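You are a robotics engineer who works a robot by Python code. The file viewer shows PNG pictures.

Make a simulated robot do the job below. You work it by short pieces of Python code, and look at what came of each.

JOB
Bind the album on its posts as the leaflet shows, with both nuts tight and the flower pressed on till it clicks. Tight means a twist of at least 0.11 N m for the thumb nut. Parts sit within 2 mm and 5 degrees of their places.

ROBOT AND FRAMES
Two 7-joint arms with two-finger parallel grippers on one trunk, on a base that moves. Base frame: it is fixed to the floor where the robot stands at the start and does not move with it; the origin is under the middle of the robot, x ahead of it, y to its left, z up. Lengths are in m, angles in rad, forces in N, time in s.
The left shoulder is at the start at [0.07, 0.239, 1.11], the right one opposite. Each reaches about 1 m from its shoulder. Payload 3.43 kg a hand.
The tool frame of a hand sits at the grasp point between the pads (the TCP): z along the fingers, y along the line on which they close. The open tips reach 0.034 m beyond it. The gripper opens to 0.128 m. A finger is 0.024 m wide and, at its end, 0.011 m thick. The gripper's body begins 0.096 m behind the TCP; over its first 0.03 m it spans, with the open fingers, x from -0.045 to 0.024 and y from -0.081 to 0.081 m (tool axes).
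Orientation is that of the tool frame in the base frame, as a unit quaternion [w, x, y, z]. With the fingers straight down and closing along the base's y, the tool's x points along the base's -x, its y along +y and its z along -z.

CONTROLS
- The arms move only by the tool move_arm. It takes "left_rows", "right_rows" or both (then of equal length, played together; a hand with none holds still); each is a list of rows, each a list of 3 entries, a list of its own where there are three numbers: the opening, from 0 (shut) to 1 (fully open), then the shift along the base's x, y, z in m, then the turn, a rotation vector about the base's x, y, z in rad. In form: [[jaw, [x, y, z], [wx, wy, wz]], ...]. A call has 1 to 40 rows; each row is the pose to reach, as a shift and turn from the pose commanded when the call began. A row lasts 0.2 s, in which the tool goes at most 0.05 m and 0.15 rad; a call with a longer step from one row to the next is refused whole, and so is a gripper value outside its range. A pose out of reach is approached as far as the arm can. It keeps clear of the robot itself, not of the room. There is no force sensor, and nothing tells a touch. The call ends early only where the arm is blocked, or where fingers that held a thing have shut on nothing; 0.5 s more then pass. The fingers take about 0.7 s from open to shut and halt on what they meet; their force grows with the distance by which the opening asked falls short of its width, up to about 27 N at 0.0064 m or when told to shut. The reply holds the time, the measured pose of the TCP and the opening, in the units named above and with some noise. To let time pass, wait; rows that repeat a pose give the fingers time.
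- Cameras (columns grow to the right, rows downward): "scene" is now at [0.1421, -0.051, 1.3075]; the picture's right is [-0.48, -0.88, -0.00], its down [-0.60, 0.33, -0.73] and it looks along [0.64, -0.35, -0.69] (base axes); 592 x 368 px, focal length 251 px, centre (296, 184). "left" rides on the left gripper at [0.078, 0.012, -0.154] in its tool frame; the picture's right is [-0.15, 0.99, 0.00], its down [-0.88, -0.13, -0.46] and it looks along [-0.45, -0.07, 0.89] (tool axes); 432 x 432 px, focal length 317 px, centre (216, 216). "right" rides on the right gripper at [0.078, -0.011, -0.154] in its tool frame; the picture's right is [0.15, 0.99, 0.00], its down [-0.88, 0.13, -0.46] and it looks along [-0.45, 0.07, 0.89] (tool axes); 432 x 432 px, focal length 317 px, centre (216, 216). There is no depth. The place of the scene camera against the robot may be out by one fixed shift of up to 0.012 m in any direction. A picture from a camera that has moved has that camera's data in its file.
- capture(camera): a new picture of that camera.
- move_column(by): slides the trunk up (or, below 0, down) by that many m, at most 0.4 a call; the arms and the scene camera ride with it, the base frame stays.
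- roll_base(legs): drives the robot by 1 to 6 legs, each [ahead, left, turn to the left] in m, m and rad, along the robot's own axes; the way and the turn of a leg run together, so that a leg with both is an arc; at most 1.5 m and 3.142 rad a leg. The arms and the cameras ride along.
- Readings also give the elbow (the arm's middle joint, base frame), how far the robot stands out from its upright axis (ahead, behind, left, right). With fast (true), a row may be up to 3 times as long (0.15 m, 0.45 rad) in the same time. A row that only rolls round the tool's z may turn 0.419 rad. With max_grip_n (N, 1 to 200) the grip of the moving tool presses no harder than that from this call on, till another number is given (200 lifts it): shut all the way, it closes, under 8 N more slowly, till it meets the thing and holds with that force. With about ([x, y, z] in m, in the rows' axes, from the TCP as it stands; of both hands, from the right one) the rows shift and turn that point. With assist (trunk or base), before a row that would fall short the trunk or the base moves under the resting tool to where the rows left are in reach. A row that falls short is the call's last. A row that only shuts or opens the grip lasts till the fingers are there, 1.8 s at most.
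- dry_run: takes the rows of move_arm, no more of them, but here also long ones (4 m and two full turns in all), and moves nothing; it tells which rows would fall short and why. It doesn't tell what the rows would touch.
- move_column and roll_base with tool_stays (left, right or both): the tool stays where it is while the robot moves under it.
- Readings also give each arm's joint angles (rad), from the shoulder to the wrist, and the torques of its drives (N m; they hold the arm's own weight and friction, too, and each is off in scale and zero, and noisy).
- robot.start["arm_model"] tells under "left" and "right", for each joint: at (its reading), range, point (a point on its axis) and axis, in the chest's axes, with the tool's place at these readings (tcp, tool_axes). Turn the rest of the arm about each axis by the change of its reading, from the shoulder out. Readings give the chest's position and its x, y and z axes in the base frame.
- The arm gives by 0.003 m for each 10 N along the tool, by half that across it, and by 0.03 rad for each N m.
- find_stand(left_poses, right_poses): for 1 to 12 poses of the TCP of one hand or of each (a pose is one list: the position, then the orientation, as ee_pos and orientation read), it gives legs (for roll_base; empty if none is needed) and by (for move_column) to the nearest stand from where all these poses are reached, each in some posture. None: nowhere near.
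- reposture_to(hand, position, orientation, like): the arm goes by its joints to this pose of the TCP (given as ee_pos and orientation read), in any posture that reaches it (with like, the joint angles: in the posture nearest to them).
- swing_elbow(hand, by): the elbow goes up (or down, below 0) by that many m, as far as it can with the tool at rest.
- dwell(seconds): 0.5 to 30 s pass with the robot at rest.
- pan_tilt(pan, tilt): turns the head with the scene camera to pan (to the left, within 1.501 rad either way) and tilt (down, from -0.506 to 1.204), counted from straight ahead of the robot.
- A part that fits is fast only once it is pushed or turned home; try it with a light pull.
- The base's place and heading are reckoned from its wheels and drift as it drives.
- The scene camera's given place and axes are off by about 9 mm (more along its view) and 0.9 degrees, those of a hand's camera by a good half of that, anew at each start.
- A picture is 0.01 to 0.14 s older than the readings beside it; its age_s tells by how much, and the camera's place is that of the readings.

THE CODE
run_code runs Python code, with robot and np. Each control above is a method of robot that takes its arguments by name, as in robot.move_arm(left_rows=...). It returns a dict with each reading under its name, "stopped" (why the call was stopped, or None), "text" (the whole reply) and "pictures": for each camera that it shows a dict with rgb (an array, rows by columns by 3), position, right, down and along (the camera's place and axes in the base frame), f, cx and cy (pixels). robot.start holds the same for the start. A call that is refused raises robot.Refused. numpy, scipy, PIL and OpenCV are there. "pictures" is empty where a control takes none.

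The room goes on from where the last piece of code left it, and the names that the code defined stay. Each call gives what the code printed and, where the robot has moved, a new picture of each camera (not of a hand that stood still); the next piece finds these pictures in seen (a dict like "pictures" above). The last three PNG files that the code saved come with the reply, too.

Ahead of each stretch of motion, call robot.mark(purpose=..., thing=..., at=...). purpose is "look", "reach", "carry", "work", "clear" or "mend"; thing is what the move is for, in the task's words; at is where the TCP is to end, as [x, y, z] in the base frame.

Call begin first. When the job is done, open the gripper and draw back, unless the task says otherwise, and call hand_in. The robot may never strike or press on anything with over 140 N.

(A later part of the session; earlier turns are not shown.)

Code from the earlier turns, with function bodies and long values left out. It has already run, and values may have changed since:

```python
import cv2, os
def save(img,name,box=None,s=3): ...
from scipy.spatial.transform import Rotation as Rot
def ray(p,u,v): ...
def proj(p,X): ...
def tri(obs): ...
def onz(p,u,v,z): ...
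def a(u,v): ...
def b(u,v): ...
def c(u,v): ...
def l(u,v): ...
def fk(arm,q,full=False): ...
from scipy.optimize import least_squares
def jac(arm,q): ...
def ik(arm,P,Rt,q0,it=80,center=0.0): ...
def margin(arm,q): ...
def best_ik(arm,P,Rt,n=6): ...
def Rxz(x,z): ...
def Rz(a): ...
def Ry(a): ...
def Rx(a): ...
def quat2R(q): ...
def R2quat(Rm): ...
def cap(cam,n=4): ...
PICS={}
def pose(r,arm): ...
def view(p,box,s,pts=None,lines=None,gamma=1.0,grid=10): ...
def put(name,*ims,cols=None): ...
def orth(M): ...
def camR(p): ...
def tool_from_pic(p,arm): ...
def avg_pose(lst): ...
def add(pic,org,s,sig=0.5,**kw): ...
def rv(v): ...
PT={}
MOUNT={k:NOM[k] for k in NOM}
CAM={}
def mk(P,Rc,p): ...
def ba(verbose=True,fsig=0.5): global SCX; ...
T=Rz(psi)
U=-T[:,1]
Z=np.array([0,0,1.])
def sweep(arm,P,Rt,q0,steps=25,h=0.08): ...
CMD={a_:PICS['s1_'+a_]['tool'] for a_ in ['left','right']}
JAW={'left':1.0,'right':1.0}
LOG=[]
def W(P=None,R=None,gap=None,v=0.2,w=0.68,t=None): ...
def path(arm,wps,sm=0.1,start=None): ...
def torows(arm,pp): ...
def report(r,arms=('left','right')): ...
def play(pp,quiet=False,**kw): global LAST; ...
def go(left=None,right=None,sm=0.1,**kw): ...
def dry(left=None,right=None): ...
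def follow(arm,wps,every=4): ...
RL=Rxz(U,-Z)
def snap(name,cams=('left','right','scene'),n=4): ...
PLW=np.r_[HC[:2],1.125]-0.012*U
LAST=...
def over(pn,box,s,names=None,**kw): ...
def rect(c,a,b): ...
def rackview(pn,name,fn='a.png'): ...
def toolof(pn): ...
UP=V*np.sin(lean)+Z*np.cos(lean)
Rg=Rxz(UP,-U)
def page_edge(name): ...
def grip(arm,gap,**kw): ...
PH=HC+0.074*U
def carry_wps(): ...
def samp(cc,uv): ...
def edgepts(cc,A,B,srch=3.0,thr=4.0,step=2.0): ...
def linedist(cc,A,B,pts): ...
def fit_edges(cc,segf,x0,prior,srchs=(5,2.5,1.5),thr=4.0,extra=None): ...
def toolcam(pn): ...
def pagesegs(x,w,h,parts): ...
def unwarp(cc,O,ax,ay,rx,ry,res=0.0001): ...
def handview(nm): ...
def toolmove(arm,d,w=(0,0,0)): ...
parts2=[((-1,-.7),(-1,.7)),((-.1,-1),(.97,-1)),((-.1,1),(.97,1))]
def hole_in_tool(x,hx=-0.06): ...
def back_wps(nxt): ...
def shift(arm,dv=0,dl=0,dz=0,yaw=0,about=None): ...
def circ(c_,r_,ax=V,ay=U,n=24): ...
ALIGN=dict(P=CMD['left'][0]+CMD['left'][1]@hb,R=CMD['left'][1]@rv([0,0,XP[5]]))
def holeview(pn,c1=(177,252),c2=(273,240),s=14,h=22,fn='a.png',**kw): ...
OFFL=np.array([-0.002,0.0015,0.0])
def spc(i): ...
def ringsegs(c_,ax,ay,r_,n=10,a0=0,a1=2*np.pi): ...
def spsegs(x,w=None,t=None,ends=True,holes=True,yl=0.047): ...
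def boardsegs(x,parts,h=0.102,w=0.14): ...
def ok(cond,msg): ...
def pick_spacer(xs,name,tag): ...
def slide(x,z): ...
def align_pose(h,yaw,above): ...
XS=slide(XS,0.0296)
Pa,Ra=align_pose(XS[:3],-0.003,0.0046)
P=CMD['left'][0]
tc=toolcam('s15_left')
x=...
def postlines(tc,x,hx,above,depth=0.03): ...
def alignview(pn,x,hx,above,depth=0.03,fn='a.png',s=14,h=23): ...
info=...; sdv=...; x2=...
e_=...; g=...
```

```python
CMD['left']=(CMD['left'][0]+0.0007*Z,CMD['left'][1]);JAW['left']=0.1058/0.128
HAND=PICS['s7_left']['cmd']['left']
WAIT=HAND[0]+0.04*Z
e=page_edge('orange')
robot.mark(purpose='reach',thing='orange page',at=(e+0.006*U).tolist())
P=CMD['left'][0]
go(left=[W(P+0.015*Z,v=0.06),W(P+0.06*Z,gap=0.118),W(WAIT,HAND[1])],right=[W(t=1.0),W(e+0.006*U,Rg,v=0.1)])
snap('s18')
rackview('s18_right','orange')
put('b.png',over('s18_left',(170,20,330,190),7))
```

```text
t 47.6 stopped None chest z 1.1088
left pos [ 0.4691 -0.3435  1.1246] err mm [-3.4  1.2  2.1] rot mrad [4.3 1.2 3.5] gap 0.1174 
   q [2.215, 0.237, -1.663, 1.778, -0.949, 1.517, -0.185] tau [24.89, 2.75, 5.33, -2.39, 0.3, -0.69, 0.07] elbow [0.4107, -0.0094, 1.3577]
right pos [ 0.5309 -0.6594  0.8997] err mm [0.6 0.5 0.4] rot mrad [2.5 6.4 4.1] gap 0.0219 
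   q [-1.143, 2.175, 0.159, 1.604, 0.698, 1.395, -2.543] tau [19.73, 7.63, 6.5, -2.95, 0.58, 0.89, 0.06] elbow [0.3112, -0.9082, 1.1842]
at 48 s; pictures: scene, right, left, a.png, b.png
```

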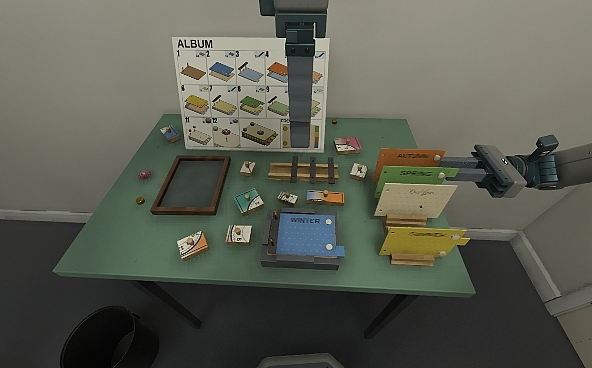

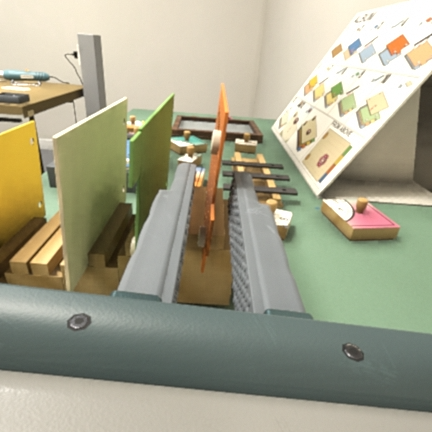

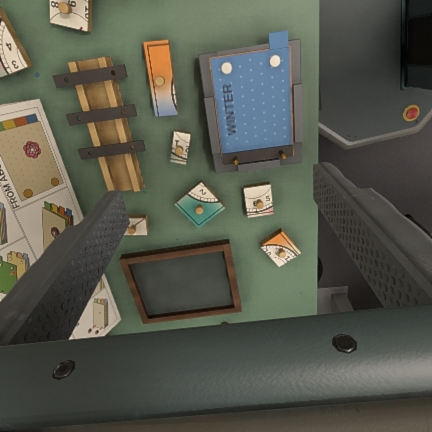

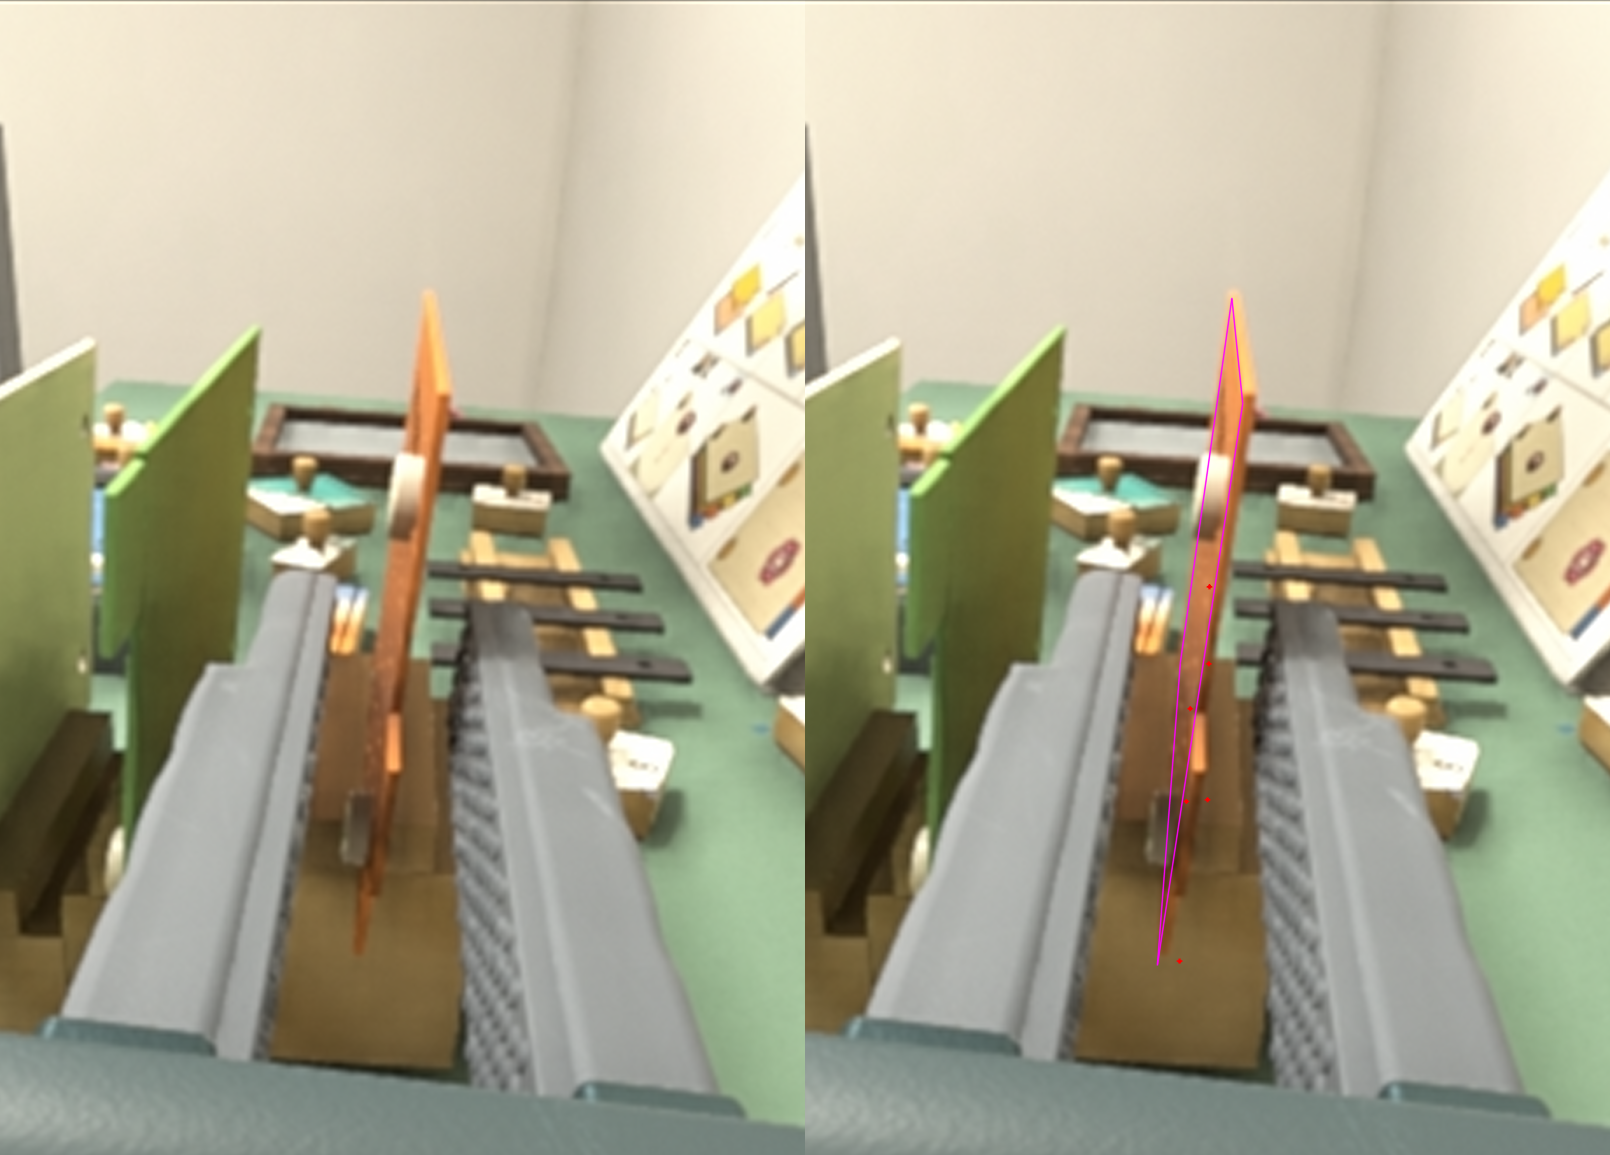

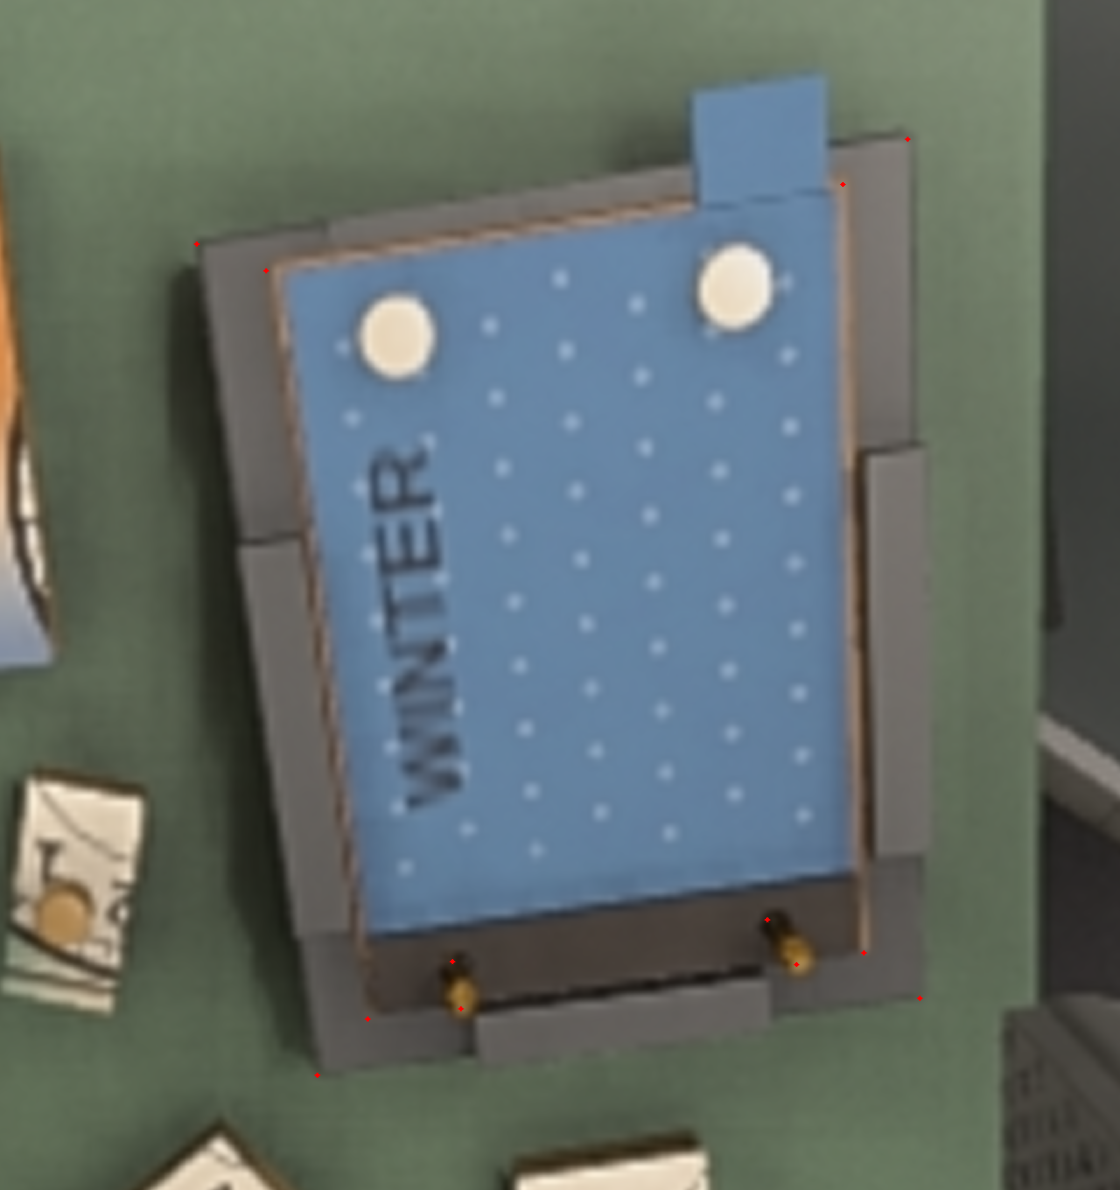

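```python
def gray(cc):
    g=np.log(cc['f32'].mean(2)+8);g=g-cv2.GaussianBlur(g,(0,0),4)
    return np.clip(128+g*130,0,255).astype(np.uint8)
def relpose(ref,cur,polys,z=0.812,verbose=True):
    cr,cc=CAM[ref],CAM[cur];m=np.zeros(cr['f32'].shape[:2],np.uint8)
    for pl in polys: cv2.fillPoly(m,[np.round(pl).astype(np.int32)],255)
    g0,g1=gray(cr),gray(cc)
    p0=cv2.goodFeaturesToTrack(g0,150,0.03,4,mask=m).reshape(-1,2)
    X=np.array([onz(cr,u+.5,v+.5,z) for u,v in p0]);p1=(proj(cc,X)-.5).astype(np.float32)
    p1,st,er=cv2.calcOpticalFlowPyrLK(g0,g1,p0,p1,winSize=(11,11),maxLevel=1,flags=cv2.OPTFLOW_USE_INITIAL_FLOW,criteria=(3,50,0.001))
    k=st.ravel()>0;X=X[k];uv=p1[k]+.5
    P,Rt=PICS[cur]['tool'];arm=cc['cam']
    def cam(x): R2=rv(x[3:])@Rt;return mk(P+x[:3]+R2@MOUNT[arm][0],R2@MOUNT[arm][1],PICS[cur])
    s=least_squares(lambda x:np.r_[((proj(cam(x),X)-uv)/0.3).ravel(),x/np.r_[[.002]*3,[.003]*3]],np.zeros(6),loss='cauchy',f_scale=2,x_scale=.001)
    CAM[cur]=cam(s.x);e=np.linalg.norm(proj(CAM[cur],X)-uv,axis=1)
    if verbose: print('relpose',cur,len(X),'med err',round(float(np.median(e)),2),'vs reading',s.x)
    return toolof(cur)
POLY3=[[(140,35),(185,35),(200,170),(165,170)],[(175,175),(310,175),(310,270),(175,240)],[(50,55),(125,55),(145,160),(80,160)],[(0,0),(100,0),(100,35),(35,35),(35,80),(0,80)]]
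for nm in ['s2','s18']:
    P,Rt=relpose('s3_left',nm+'_left',POLY3);cm=PICS[nm+'_left']['cmd']['left'];print(nm,P-cm[0],Rot.from_matrix(Rt@cm[1].T).as_rotvec())
def fetch(name,tag):
    r=grip('right',0.0,quiet=True);print('gap',r['right_finger_gap']);ok(0.0004<r['right_finger_gap']<0.004,'gap')
    robot.mark(purpose='carry',thing=name+' page' if name!='cover' else 'front cover',at=PH.tolist())
    w=carry_wps();r=dry(right=w);ok('every row' in r['text'],'reach')
    go(right=w);snap(tag)
    tc=toolcam(tag+'_left');w_,h_=(0.14,0.102) if name=='cover' else (0.136,0.098)
    pr=[((-1,-.9),(-1,.9)),((-.9,-1),(.97,-1)),((-.9,1),(.97,1))]+FREE[name]
    x,sdv,info,E=fit_edges(tc,lambda x:pagesegs(x,w_,h_,pr),[0.0255,0,0.069,0,0,0],[.005]*3+[.01,.01,.02],srchs=(6,3,1.5));print(x,sdv,info)
    put('a.png',view(tc,(60,0,380,320),3,pts=np.vstack(E)))
    return x
FREE=dict(orange=[((1,-.97),(1,-.4)),((1,.55),(1,.97))],yellow=[((1,-.97),(1,-.55)),((1,.35),(1,.97))],green=[((1,.35),(1,.97))],cover=[((1,-.97),(1,-.4)),((1,.35),(1,.97))])
x=fetch('orange','s19')
```

```text
relpose s2_left 150 med err 0.08 vs reading [-0.0003 -0.0002  0.0004 -0.0003  0.0005 -0.0004]
s2 [-0.0009  0.0011 -0.0004] [ 0.0037 -0.004  -0.0023]
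relpose s18_left 149 med err 0.09 vs reading [ 0.0008  0.0005 -0.0012  0.0002  0.     -0.0014]
s18 [-0.0024  0.0017  0.0007] [ 0.0048 -0.      0.003 ]
gap 0.0014
20 rows: every row is in reach
t 52.6 stopped None chest z 1.1093
right pos [ 0.4618 -0.4401  1.0551] err mm [1.5 1.4 0.1] rot mrad [ 3.1  5.5 -0.9] gap 0.0014 
   q [-0.764, 2.318, 0.244, 2.302, 1.126, 0.874, -1.269] tau [16.56, 9.64, 7.5, -2.08, 0.29, 0.99, 0.01] elbow [0.3026, -0.8649, 1.3039]
[ 0.0239 -0.0026  0.0678 -0.0057  0.0043  0.0081] [0.     0.     0.0001 0.0028 0.0014 0.0004] [(55.0, -0.01, 0.12), (92.0, -0.0, 0.1), (95.0, -0.0, 0.15), (22.0, -0.0, 0.18), (17.0, 0.02, 0.22)]
at 53 s; pictures: scene, right, a.png
```

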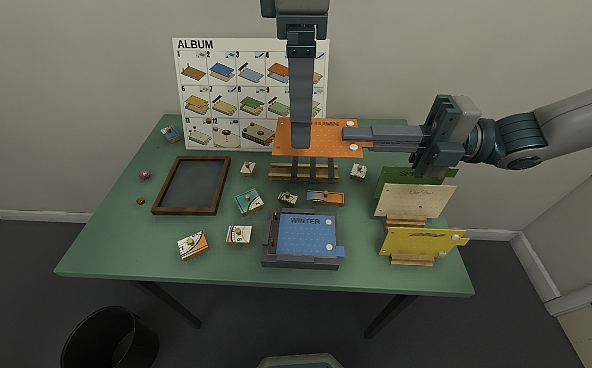

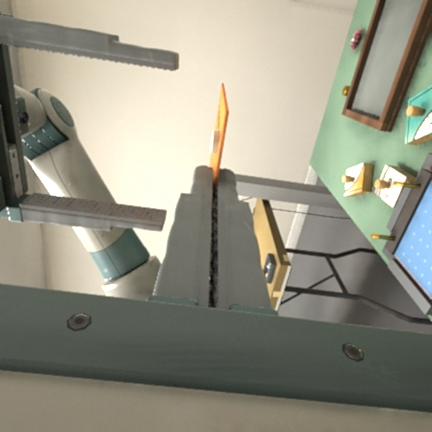

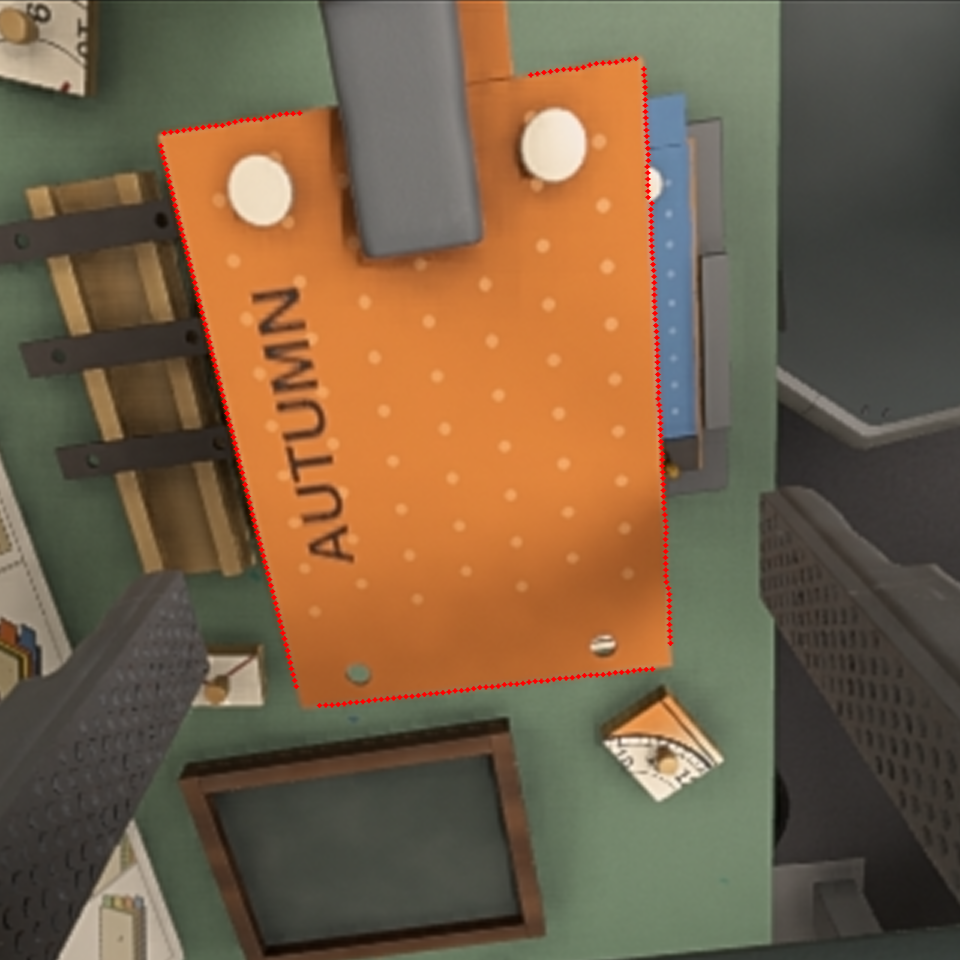

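```python
def dims(name): return (0.14,0.102) if name=='cover' else (0.136,0.098)
def label(name): return name+' page' if name!='cover' else 'front cover'
def inhand(name,tag,x0):
    pr=parts2+FREE[name]
    x,sdv,info,E=fit_edges(toolcam(tag+'_left'),lambda x:pagesegs(x,*dims(name),pr),x0,[.003]*3+[.005,.02,.02],srchs=(4,2,1.5));print('in hand',x,info)
    return x
def takeover(name,x,tag,zt=0.0273):
    Pn,Rn=toolmove('left',[x[0]-0.0259,x[1]-0.0002-0.0259*x[5],x[2]-zt],[0,0,x[5]-0.002])
    robot.mark(purpose='reach',thing=label(name),at=Pn.tolist())
    go(left=[W(Pn,Rn,v=0.1)],quiet=True);snap(tag+'a',('left',))
    x=inhand(name,tag+'a',[0.0259,0.0002,zt,0,0,0.002]);ok(abs(x[1])<0.0018 and abs(x[2]-zt)<0.0018,'off')
    r=grip('left',0.0,max_grip_n=18,quiet=True);print('gap',r['left_finger_gap']);ok(abs(r['left_finger_gap']-dims(name)[1])<0.003,'gap')
    robot.mark(purpose='clear',thing=label(name),at=(PH+0.07*U).tolist())
    grip('right',0.022,quiet=True);snap(tag,('left','right'))
    return inhand(name,tag,x)
XP=takeover('orange',x,'s20')
dry(right=back_wps('yellow')+[W(page_edge('yellow')+0.006*U),W(page_edge('yellow')+0.006*U+0.18*UP)])
```

```text
in hand [ 0.026  -0.0001  0.0275 -0.0029  0.0002 -0.0007] [(50.0, 0.01, 0.14), (71.0, 0.05, 0.36), (74.0, -0.01, 0.12), (28.0, 0.01, 0.08), (22.0, -0.02, 0.2)]
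gap 0.0975
in hand [ 0.0261  0.0002  0.0276 -0.0021  0.0007  0.0004] [(51.0, 0.02, 0.14), (70.0, 0.03, 0.15), (74.0, -0.0, 0.13), (28.0, -0.01, 0.2), (22.0, 0.0, 0.12)]
27 rows: every row is in reach
at 56 s; pictures: scene, right, left
```

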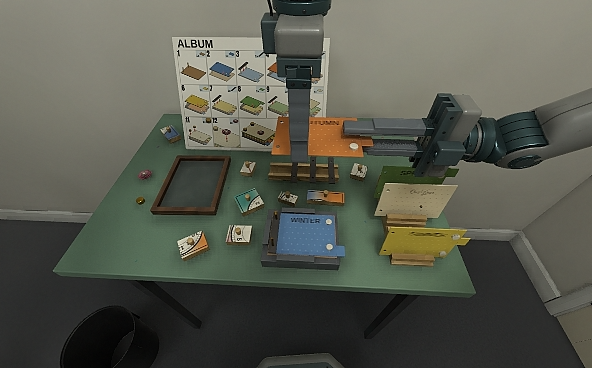

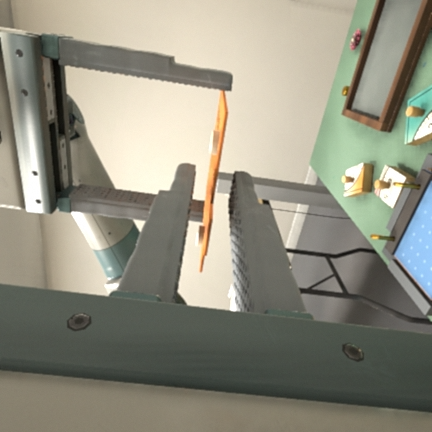

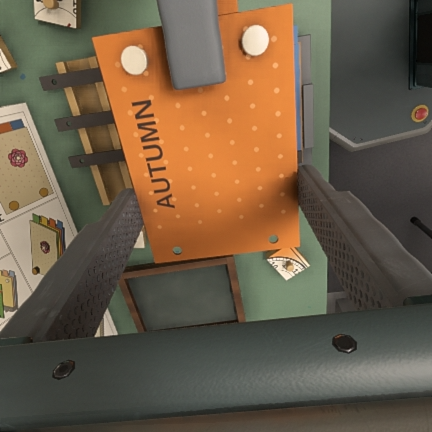

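```python
print(tri([(CAM['s3_left'],30+622/4.5,25+67/4.5),(CAM['s9_left'],133/3,163/3),(CAM['s1_left'],721/4,20+570/4)]))
POLY9=[[(3,50),(48,50),(86,190),(42,190)],[(108,305),(140,283),(182,315),(165,326),(115,326)],[(204,290),(254,283),(258,316),(212,318)]]
POLY10=[[(3,5),(24,5),(66,157),(25,157),(3,60)],[(68,178),(100,180),(98,200),(70,228)],[(138,266),(178,293),(130,328),(108,312)],[(204,270),(254,262),(259,312),(210,315)]]
P,Rt=relpose('s9_left','s10_left',POLY9)
X10=np.array([0.0259,0.0002,0.027,0.003,-0.0044,0.0023])
def resid(pn,x,hx):
    P,Rt=toolof(pn);d=[T.T@(PT[k]-(P+Rt@(x[:3]+rv(x[3:6])@[hx,sg*0.032,0]))) for k,sg in [('pNt',1),('pFt',-1)]]
    m=(d[0]+d[1])/2;yaw=(d[1][1]-d[0][1])/0.064;print('post-hole mm',np.round(m*1e3,2),'yaw',round(yaw,4));return m,yaw
resid('s10_left',X10,-0.06)
relpose('s9_left','s11_left',POLY9);resid('s11_left',X10,-0.06)
relpose('s10_left','s15_left',POLY10);resid('s15_left',np.array([-0.0006,0.0003,0.0296,0.0016,-0.001,-0.005]),0)
ALIGN['P']=ALIGN['P']+[0.001,-0.0003,0]
def bring(name,x,nxt,tag,above=0.0042):
    Pa,Ra=align_pose(hole_in_tool(x),x[5],above)
    robot.mark(purpose='carry',thing=label(name),at=(Pa-0.015*Z).tolist())
    go(left=[W(t=0.8),W(Pa+0.03*Z,Ra),W(Pa,v=0.06)],right=back_wps(nxt) if isinstance(nxt,str) else nxt)
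    snap(tag);x=inhand(name,tag,x)
    relpose('s10_left',tag+'_left',POLY10);m,yaw=resid(tag+'_left',x,-0.06)
    alignview(tag+'_left',x,-0.06,-m[2],s=20,h=15)
    return x,m,yaw
XP,m,yaw=bring('orange',XP,'yellow','s21')
rackview('s21_right','yellow','b.png')
```

```text
(array([ 0.5067, -0.4497,  0.819 ]), [array([ 0.2, -0.1]), array([ 0.2, -0.4]), array([0.2, 0.3])])
relpose s10_left 48 med err 0.25 vs reading [-0.0004  0.0014 -0.0008  0.0007  0.0021  0.0001]
post-hole mm [-0.17 -0.86 -3.12] yaw 0.0049
relpose s11_left 48 med err 0.29 vs reading [ 0.0002  0.0014 -0.0007  0.0004  0.0014 -0.0005]
post-hole mm [-0.22 -0.65  4.96] yaw 0.0057
relpose s15_left 62 med err 0.35 vs reading [ 0.0001  0.0021  0.0008 -0.0026  0.0013 -0.0033]
post-hole mm [-0.56 -1.51 -4.25] yaw -0.0013
t 60.5 stopped None chest z 1.1087
left pos [ 0.424  -0.3171  0.8978] err mm [-2.5  1.5  1.8] rot mrad [1.5 1.3 0.3] gap 0.0972 
   q [1.974, 0.237, -1.923, 2.166, -1.367, 1.154, 0.129] tau [24.7, 1.5, 5.35, -1.14, 0.33, -0.57, -0.04] elbow [0.4645, -0.0075, 1.263]
right pos [ 0.3567 -0.6958  0.8547] err mm [-0.4  0.9 -2.2] rot mrad [5.4 5.3 2.9] gap 0.0225 
   q [0.059, 1.593, -0.853, 1.852, 0.105, 1.232, -2.323] tau [6.46, 23.84, 8.57, 0.55, 0.63, 0.73, 0.02] elbow [0.0952, -0.9859, 1.0967]
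in hand [ 0.0261  0.0001  0.0276 -0.003   0.0009  0.0008] [(51.0, 0.0, 0.11), (71.0, -0.01, 0.05), (74.0, -0.01, 0.11), (28.0, -0.02, 0.09), (22.0, -0.01, 0.05)]
relpose s21_left 64 med err 0.1 vs reading [-0.0002  0.0007 -0.0009  0.0027  0.0009  0.0004]
post-hole mm [-1.19 -1.19 -4.72] yaw 0.0013
at 60 s; pictures: scene, right, left, a.png, b.png
```

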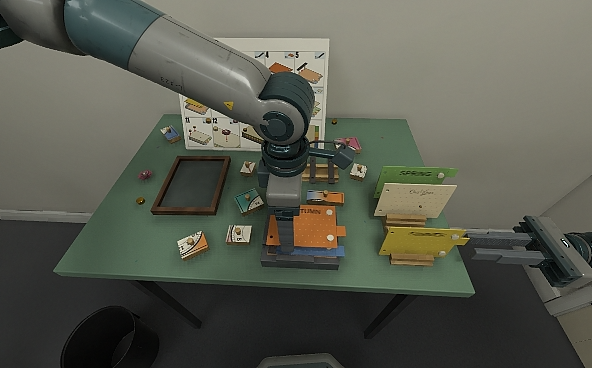

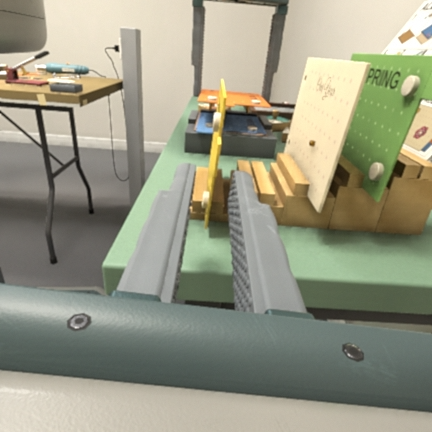

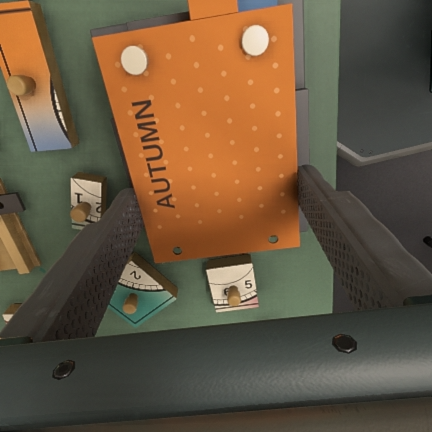

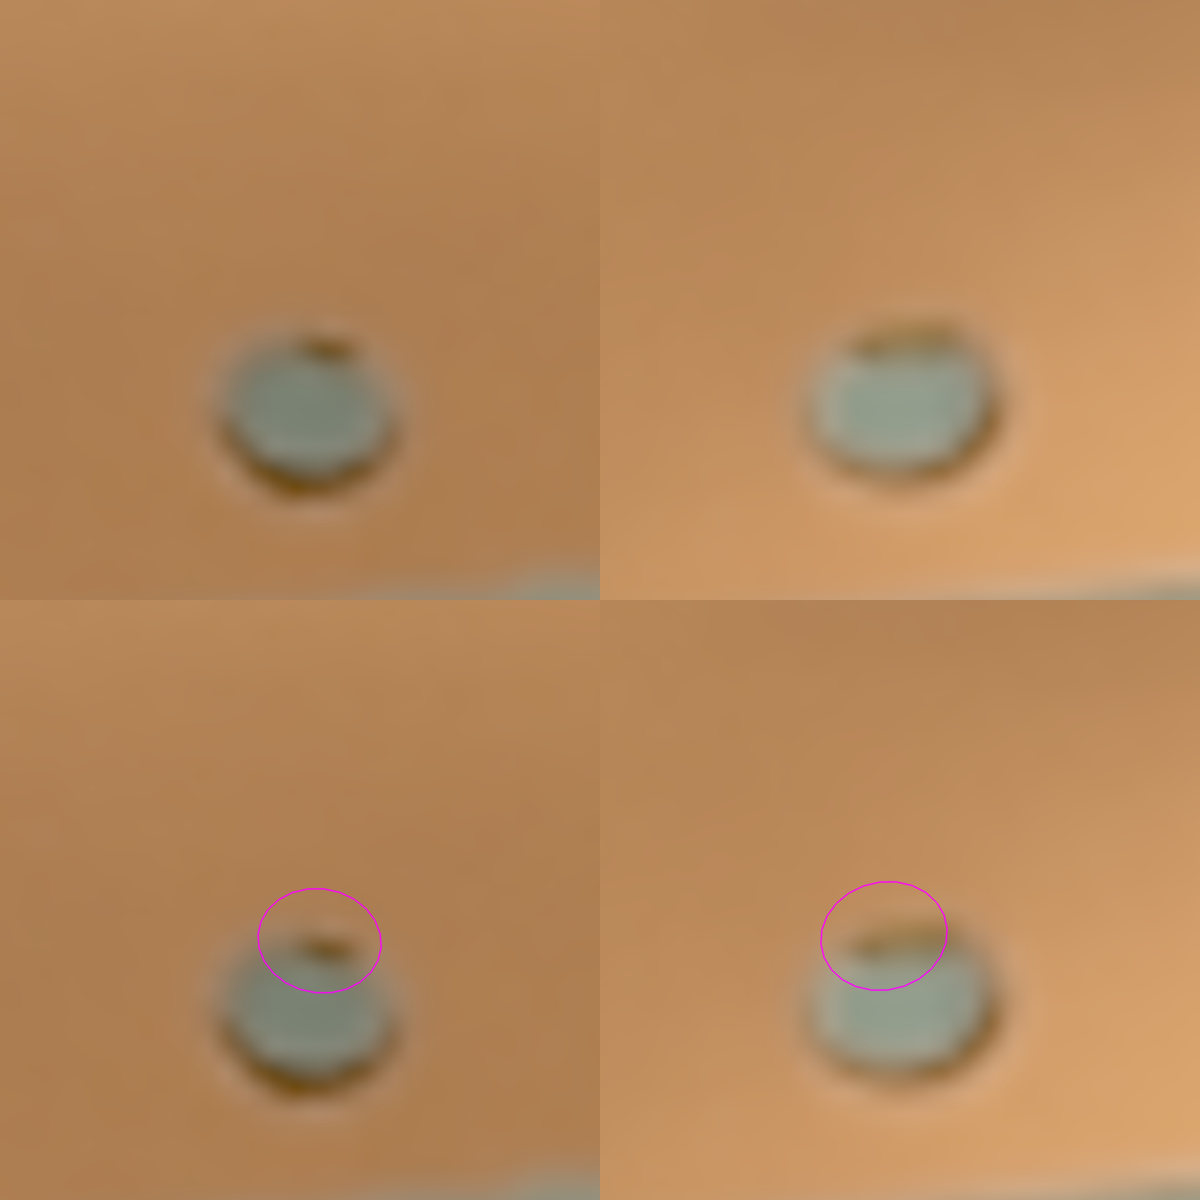

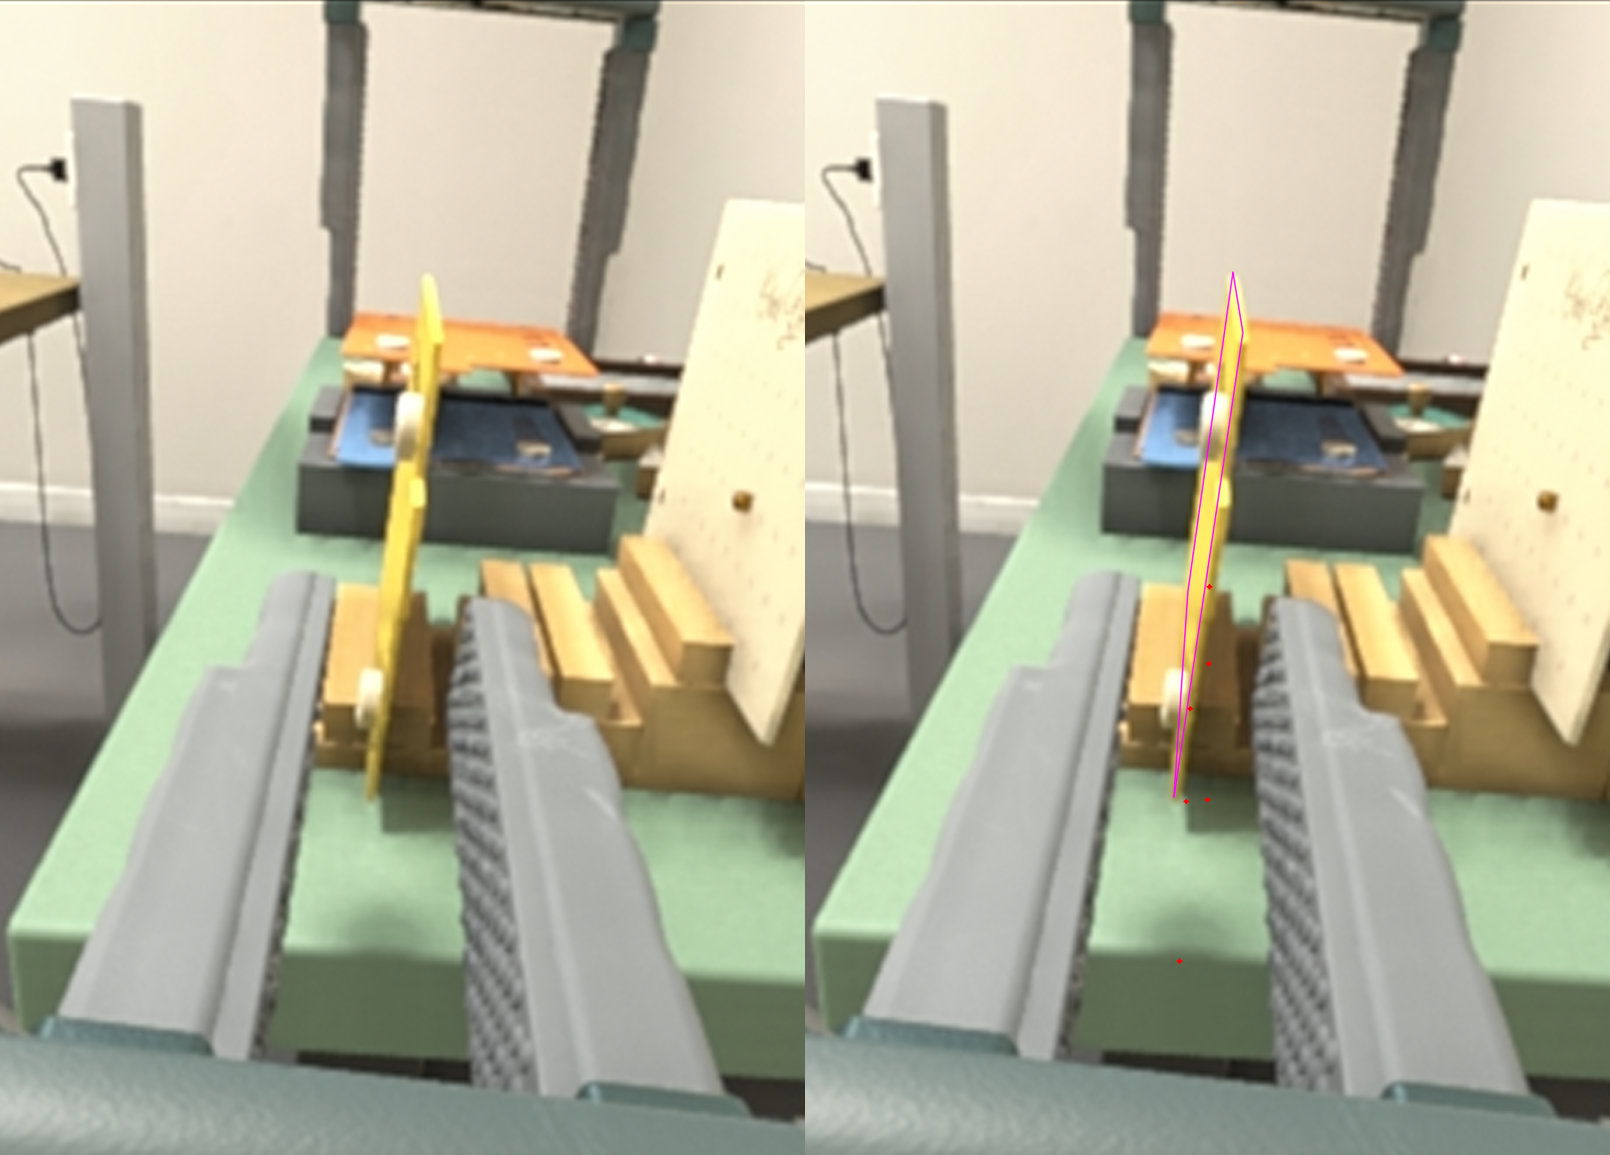

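```python
relpose.__defaults__=(0.818,True)
relpose('s9_left','s10_left',POLY9);resid('s10_left',X10,-0.06)
relpose('s10_left','s11_left',POLY10);resid('s11_left',X10,-0.06)
relpose('s10_left','s12_left',POLY10);resid('s12_left',X10,-0.06)
print('posts in s12',proj(CAM['s12_left'],PT['pFt']),(135+310/8,215+430/8),proj(CAM['s12_left'],PT['pNt']),(135+1147/8,215+333/8))
X15=np.array([-0.0006,0.0003,0.0296,0.0016,-0.001,-0.005])
relpose('s10_left','s15_left',POLY10);resid('s15_left',X15,0)
POLY15=[[(3,5),(38,5),(60,106),(16,109),(3,70)],[(52,133),(96,137),(90,199),(54,196)],[(150,246),(172,267),(130,300),(112,290)],[(197,231),(250,222),(257,283),(206,288)],[(238,316),(270,295),(290,312)]]
relpose('s15_left','s17_left',POLY15);resid('s17_left',X15,0)
print('posts in s17',proj(CAM['s17_left'],PT['pFt']),(100+371/6,130+(1260-720)/6),proj(CAM['s17_left'],PT['pNt']),(100+1047/6,130+(1170-720)/6))
relpose('s10_left','s21_left',POLY10);m,yaw=resid('s21_left',XP,-0.06)
```

```text
relpose s10_left 48 med err 0.26 vs reading [-0.0005  0.0007 -0.0007  0.0006  0.002   0.0001]
post-hole mm [-0.1  -0.15 -3.27] yaw 0.0049
relpose s11_left 63 med err 0.12 vs reading [ 0.0001  0.0007 -0.0002 -0.0003  0.002  -0.0006]
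post-hole mm [-0.15  0.02  4.56] yaw 0.0058
relpose s12_left 60 med err 0.21 vs reading [ 0.0001  0.0003 -0.0003  0.0008  0.0013 -0.0007]
post-hole mm [-0.32  0.05 19.68] yaw 0.0056
posts in s12 [173.9753 269.9089] (173.75, 268.75) [279.0702 257.3459] (278.375, 256.625)
relpose s15_left 62 med err 0.35 vs reading [-0.0002  0.0005  0.0009 -0.0029  0.0013 -0.0034]
post-hole mm [-0.46  0.04 -4.31] yaw -0.0012
relpose s17_left 78 med err 0.26 vs reading [ 0.0004  0.0003  0.0002  0.      0.0027 -0.0013]
post-hole mm [-0.19 -0.66 22.04] yaw -0.0014
posts in s17 [162.1384 220.5239] (161.83333333333334, 220.0) [275.826  205.2588] (274.5, 205.0)
relpose s21_left 64 med err 0.1 vs reading [-0.0003  0.     -0.0009  0.003   0.0012  0.0007]
post-hole mm [-1.13 -0.49 -4.77] yaw 0.001
at 60 s; pictures: none, as the robot has not moved
```

```python
BIAS=np.array([0.0002,-0.0002,0])
def thread(name,x,m,yaw,tag,th=0.002,depth=0.005):
    h=hole_in_tool(x) if name!='spacer' else x[:3];m=m+BIAS
    go(left=[W(*shift('left',m[0],m[1],min(0,m[2]+th+0.0012),yaw,h),v=0.01,t=0.35),W(*shift('left',m[0],m[1],m[2]-depth,yaw,h),v=0.015)],quiet=True)
    snap(tag,('left',))
    if name=='spacer':
        x2=spfit(tag,x);relpose('s15_left',tag+'_left',POLY15);hx=0
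    else:
        x2=inhand(name,tag,x);relpose('s10_left',tag+'_left',POLY10);hx=-0.06
    m2,yaw2=resid(tag+'_left',x2,hx);alignview(tag+'_left',x2,hx,-m2[2],s=16,h=19)
    return x2,m2,yaw2
def spfit(tag,x):
    x2,sdv,info,E=fit_edges(toolcam(tag+'_left'),lambda x:spsegs(x,0.0162,0.0026,ends=False,yl=0.044,holes=False),x,[.003,.0001,.0001]+[.001,.01,.03],srchs=(3,2,1.5),thr=2.5);print('in hand',x2,info[:2],LAST['left_finger_gap']);return x2
ALIGN['P']=ALIGN['P']+T@np.r_[(m+BIAS)[:2],-0.0005]
XP2,m,yaw=thread('orange',XP,m,yaw,'s22')
```

```text
in hand [ 0.0261  0.0001  0.0277 -0.0048  0.0032  0.001 ] [(50.0, 0.0, 0.18), (71.0, -0.01, 0.05), (74.0, 0.01, 0.13), (28.0, -0.02, 0.09), (22.0, 0.01, 0.08)]
relpose s22_left 63 med err 0.13 vs reading [ 0.0002  0.0002  0.0005 -0.0019  0.0011 -0.003 ]
post-hole mm [-0.16  0.61  5.38] yaw 0.0042
at 62 s; pictures: scene, left, a.png
```

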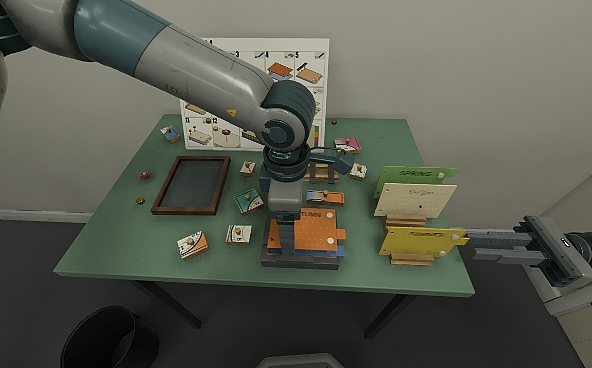

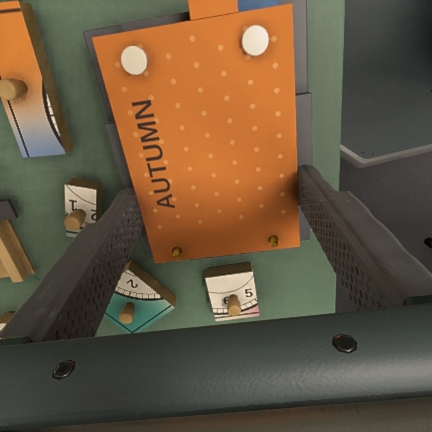

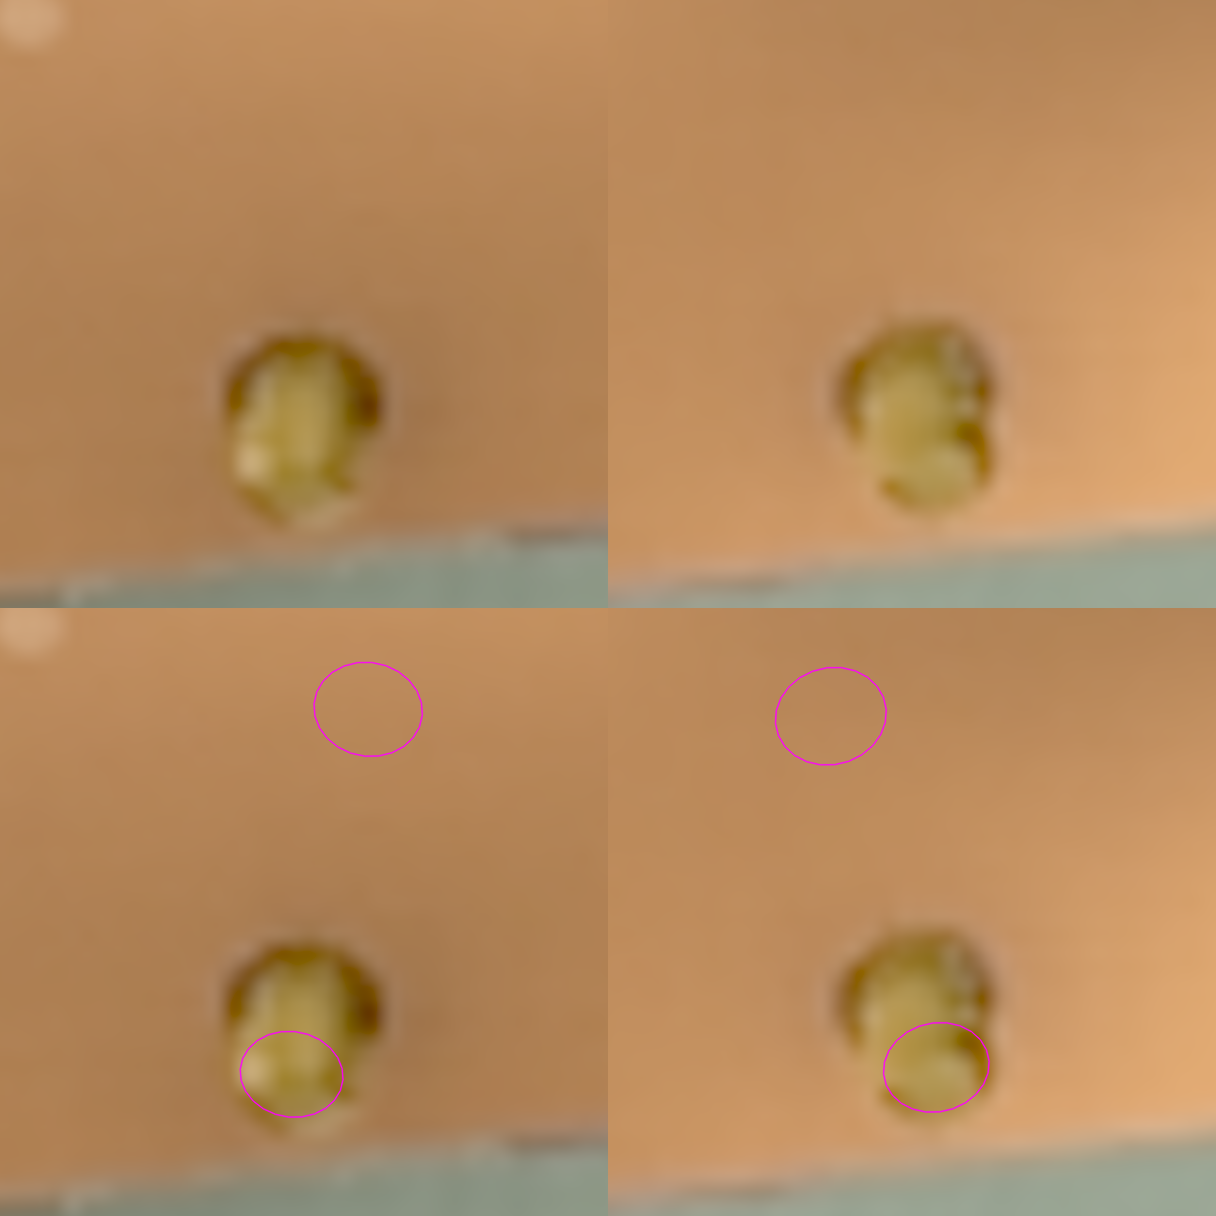

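```python
def lower_release(name,m,ztcp,tag,gap):
    z=toolof(tag+'_left')[0][2]
    if z-ztcp>0.0005: go(left=[W(*shift('left',m[0]+0.0002,m[1]-0.0001,ztcp-z),v=0.035)],quiet=True)
    robot.mark(purpose='clear',thing=name,at=(CMD['left'][0]+0.04*Z).tolist())
    grip('left',gap);snap(tag+'r',('left',))
def to_spacer(i,name,tag):
    Pg=spc(i)+0.029*Z-OFFL
    robot.mark(purpose='reach',thing=name,at=Pg.tolist())
    P=CMD['left'][0]
    go(left=[W(np.r_[P[:2],0.915],v=0.15),W(np.r_[Pg[:2],0.905],RL),W(Pg+0.022*Z,v=0.1)])
    snap(tag,('left','scene'));tc=toolcam(tag+'_left')
    x,sdv,info,E=fit_edges(tc,lambda x:spsegs(x,0.0162,0.0026),[0,0,0.0515,0,0,0],[.003]*3+[.003,.003,.03],srchs=(4,2,1.5),thr=2.5);print(x,sdv,info[:4])
    return x,E
lower_release('orange page',m,0.874,'s22',0.112)
OFFL=np.array([-0.0025,0.0018,0.0006])
XS,E=to_spacer(2,'second spacer strip','s23')
put('a.png',view(CAM['s22r_left'],(60,0,380,320),3),view(CAM['s23_left'],(60,0,380,320),3,pts=np.vstack(E)))
```

```text
t 63.8 stopped None chest z 1.1087
left pos [ 0.4224 -0.3167  0.8748] err mm [-3.2  2.   1.7] rot mrad [-1.3  1.5 -0.7] gap 0.1122 
   q [1.936, 0.229, -1.951, 2.171, -1.428, 1.133, 0.157] tau [25.79, 1.33, 6.09, 0.05, 0.54, -0.42, -0.07] elbow [0.4704, -0.0092, 1.2518]
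t 66.4 stopped None chest z 1.1091
left pos [ 0.6322 -0.3357  0.8698] err mm [-1.9  2.1  1.5] rot mrad [0.2 2.8 1.9] gap 0.1122 
   q [1.805, 0.162, -1.934, 1.473, -1.299, 1.278, -0.457] tau [31.46, 1.62, 5.87, -0.69, 0.23, -0.58, -0.04] elbow [0.4878, -0.0364, 1.1967]
[ 0.0002 -0.0009  0.0523  0.0007  0.001   0.0002] [0.0001 0.0001 0.0002 0.0029 0.003  0.0014] [(66.0, -0.02, 0.14), (53.0, 0.01, 0.09), (8.0, -0.08, 0.41), (9.0, 0.02, 0.05)]
at 66 s; pictures: scene, left, a.png
```

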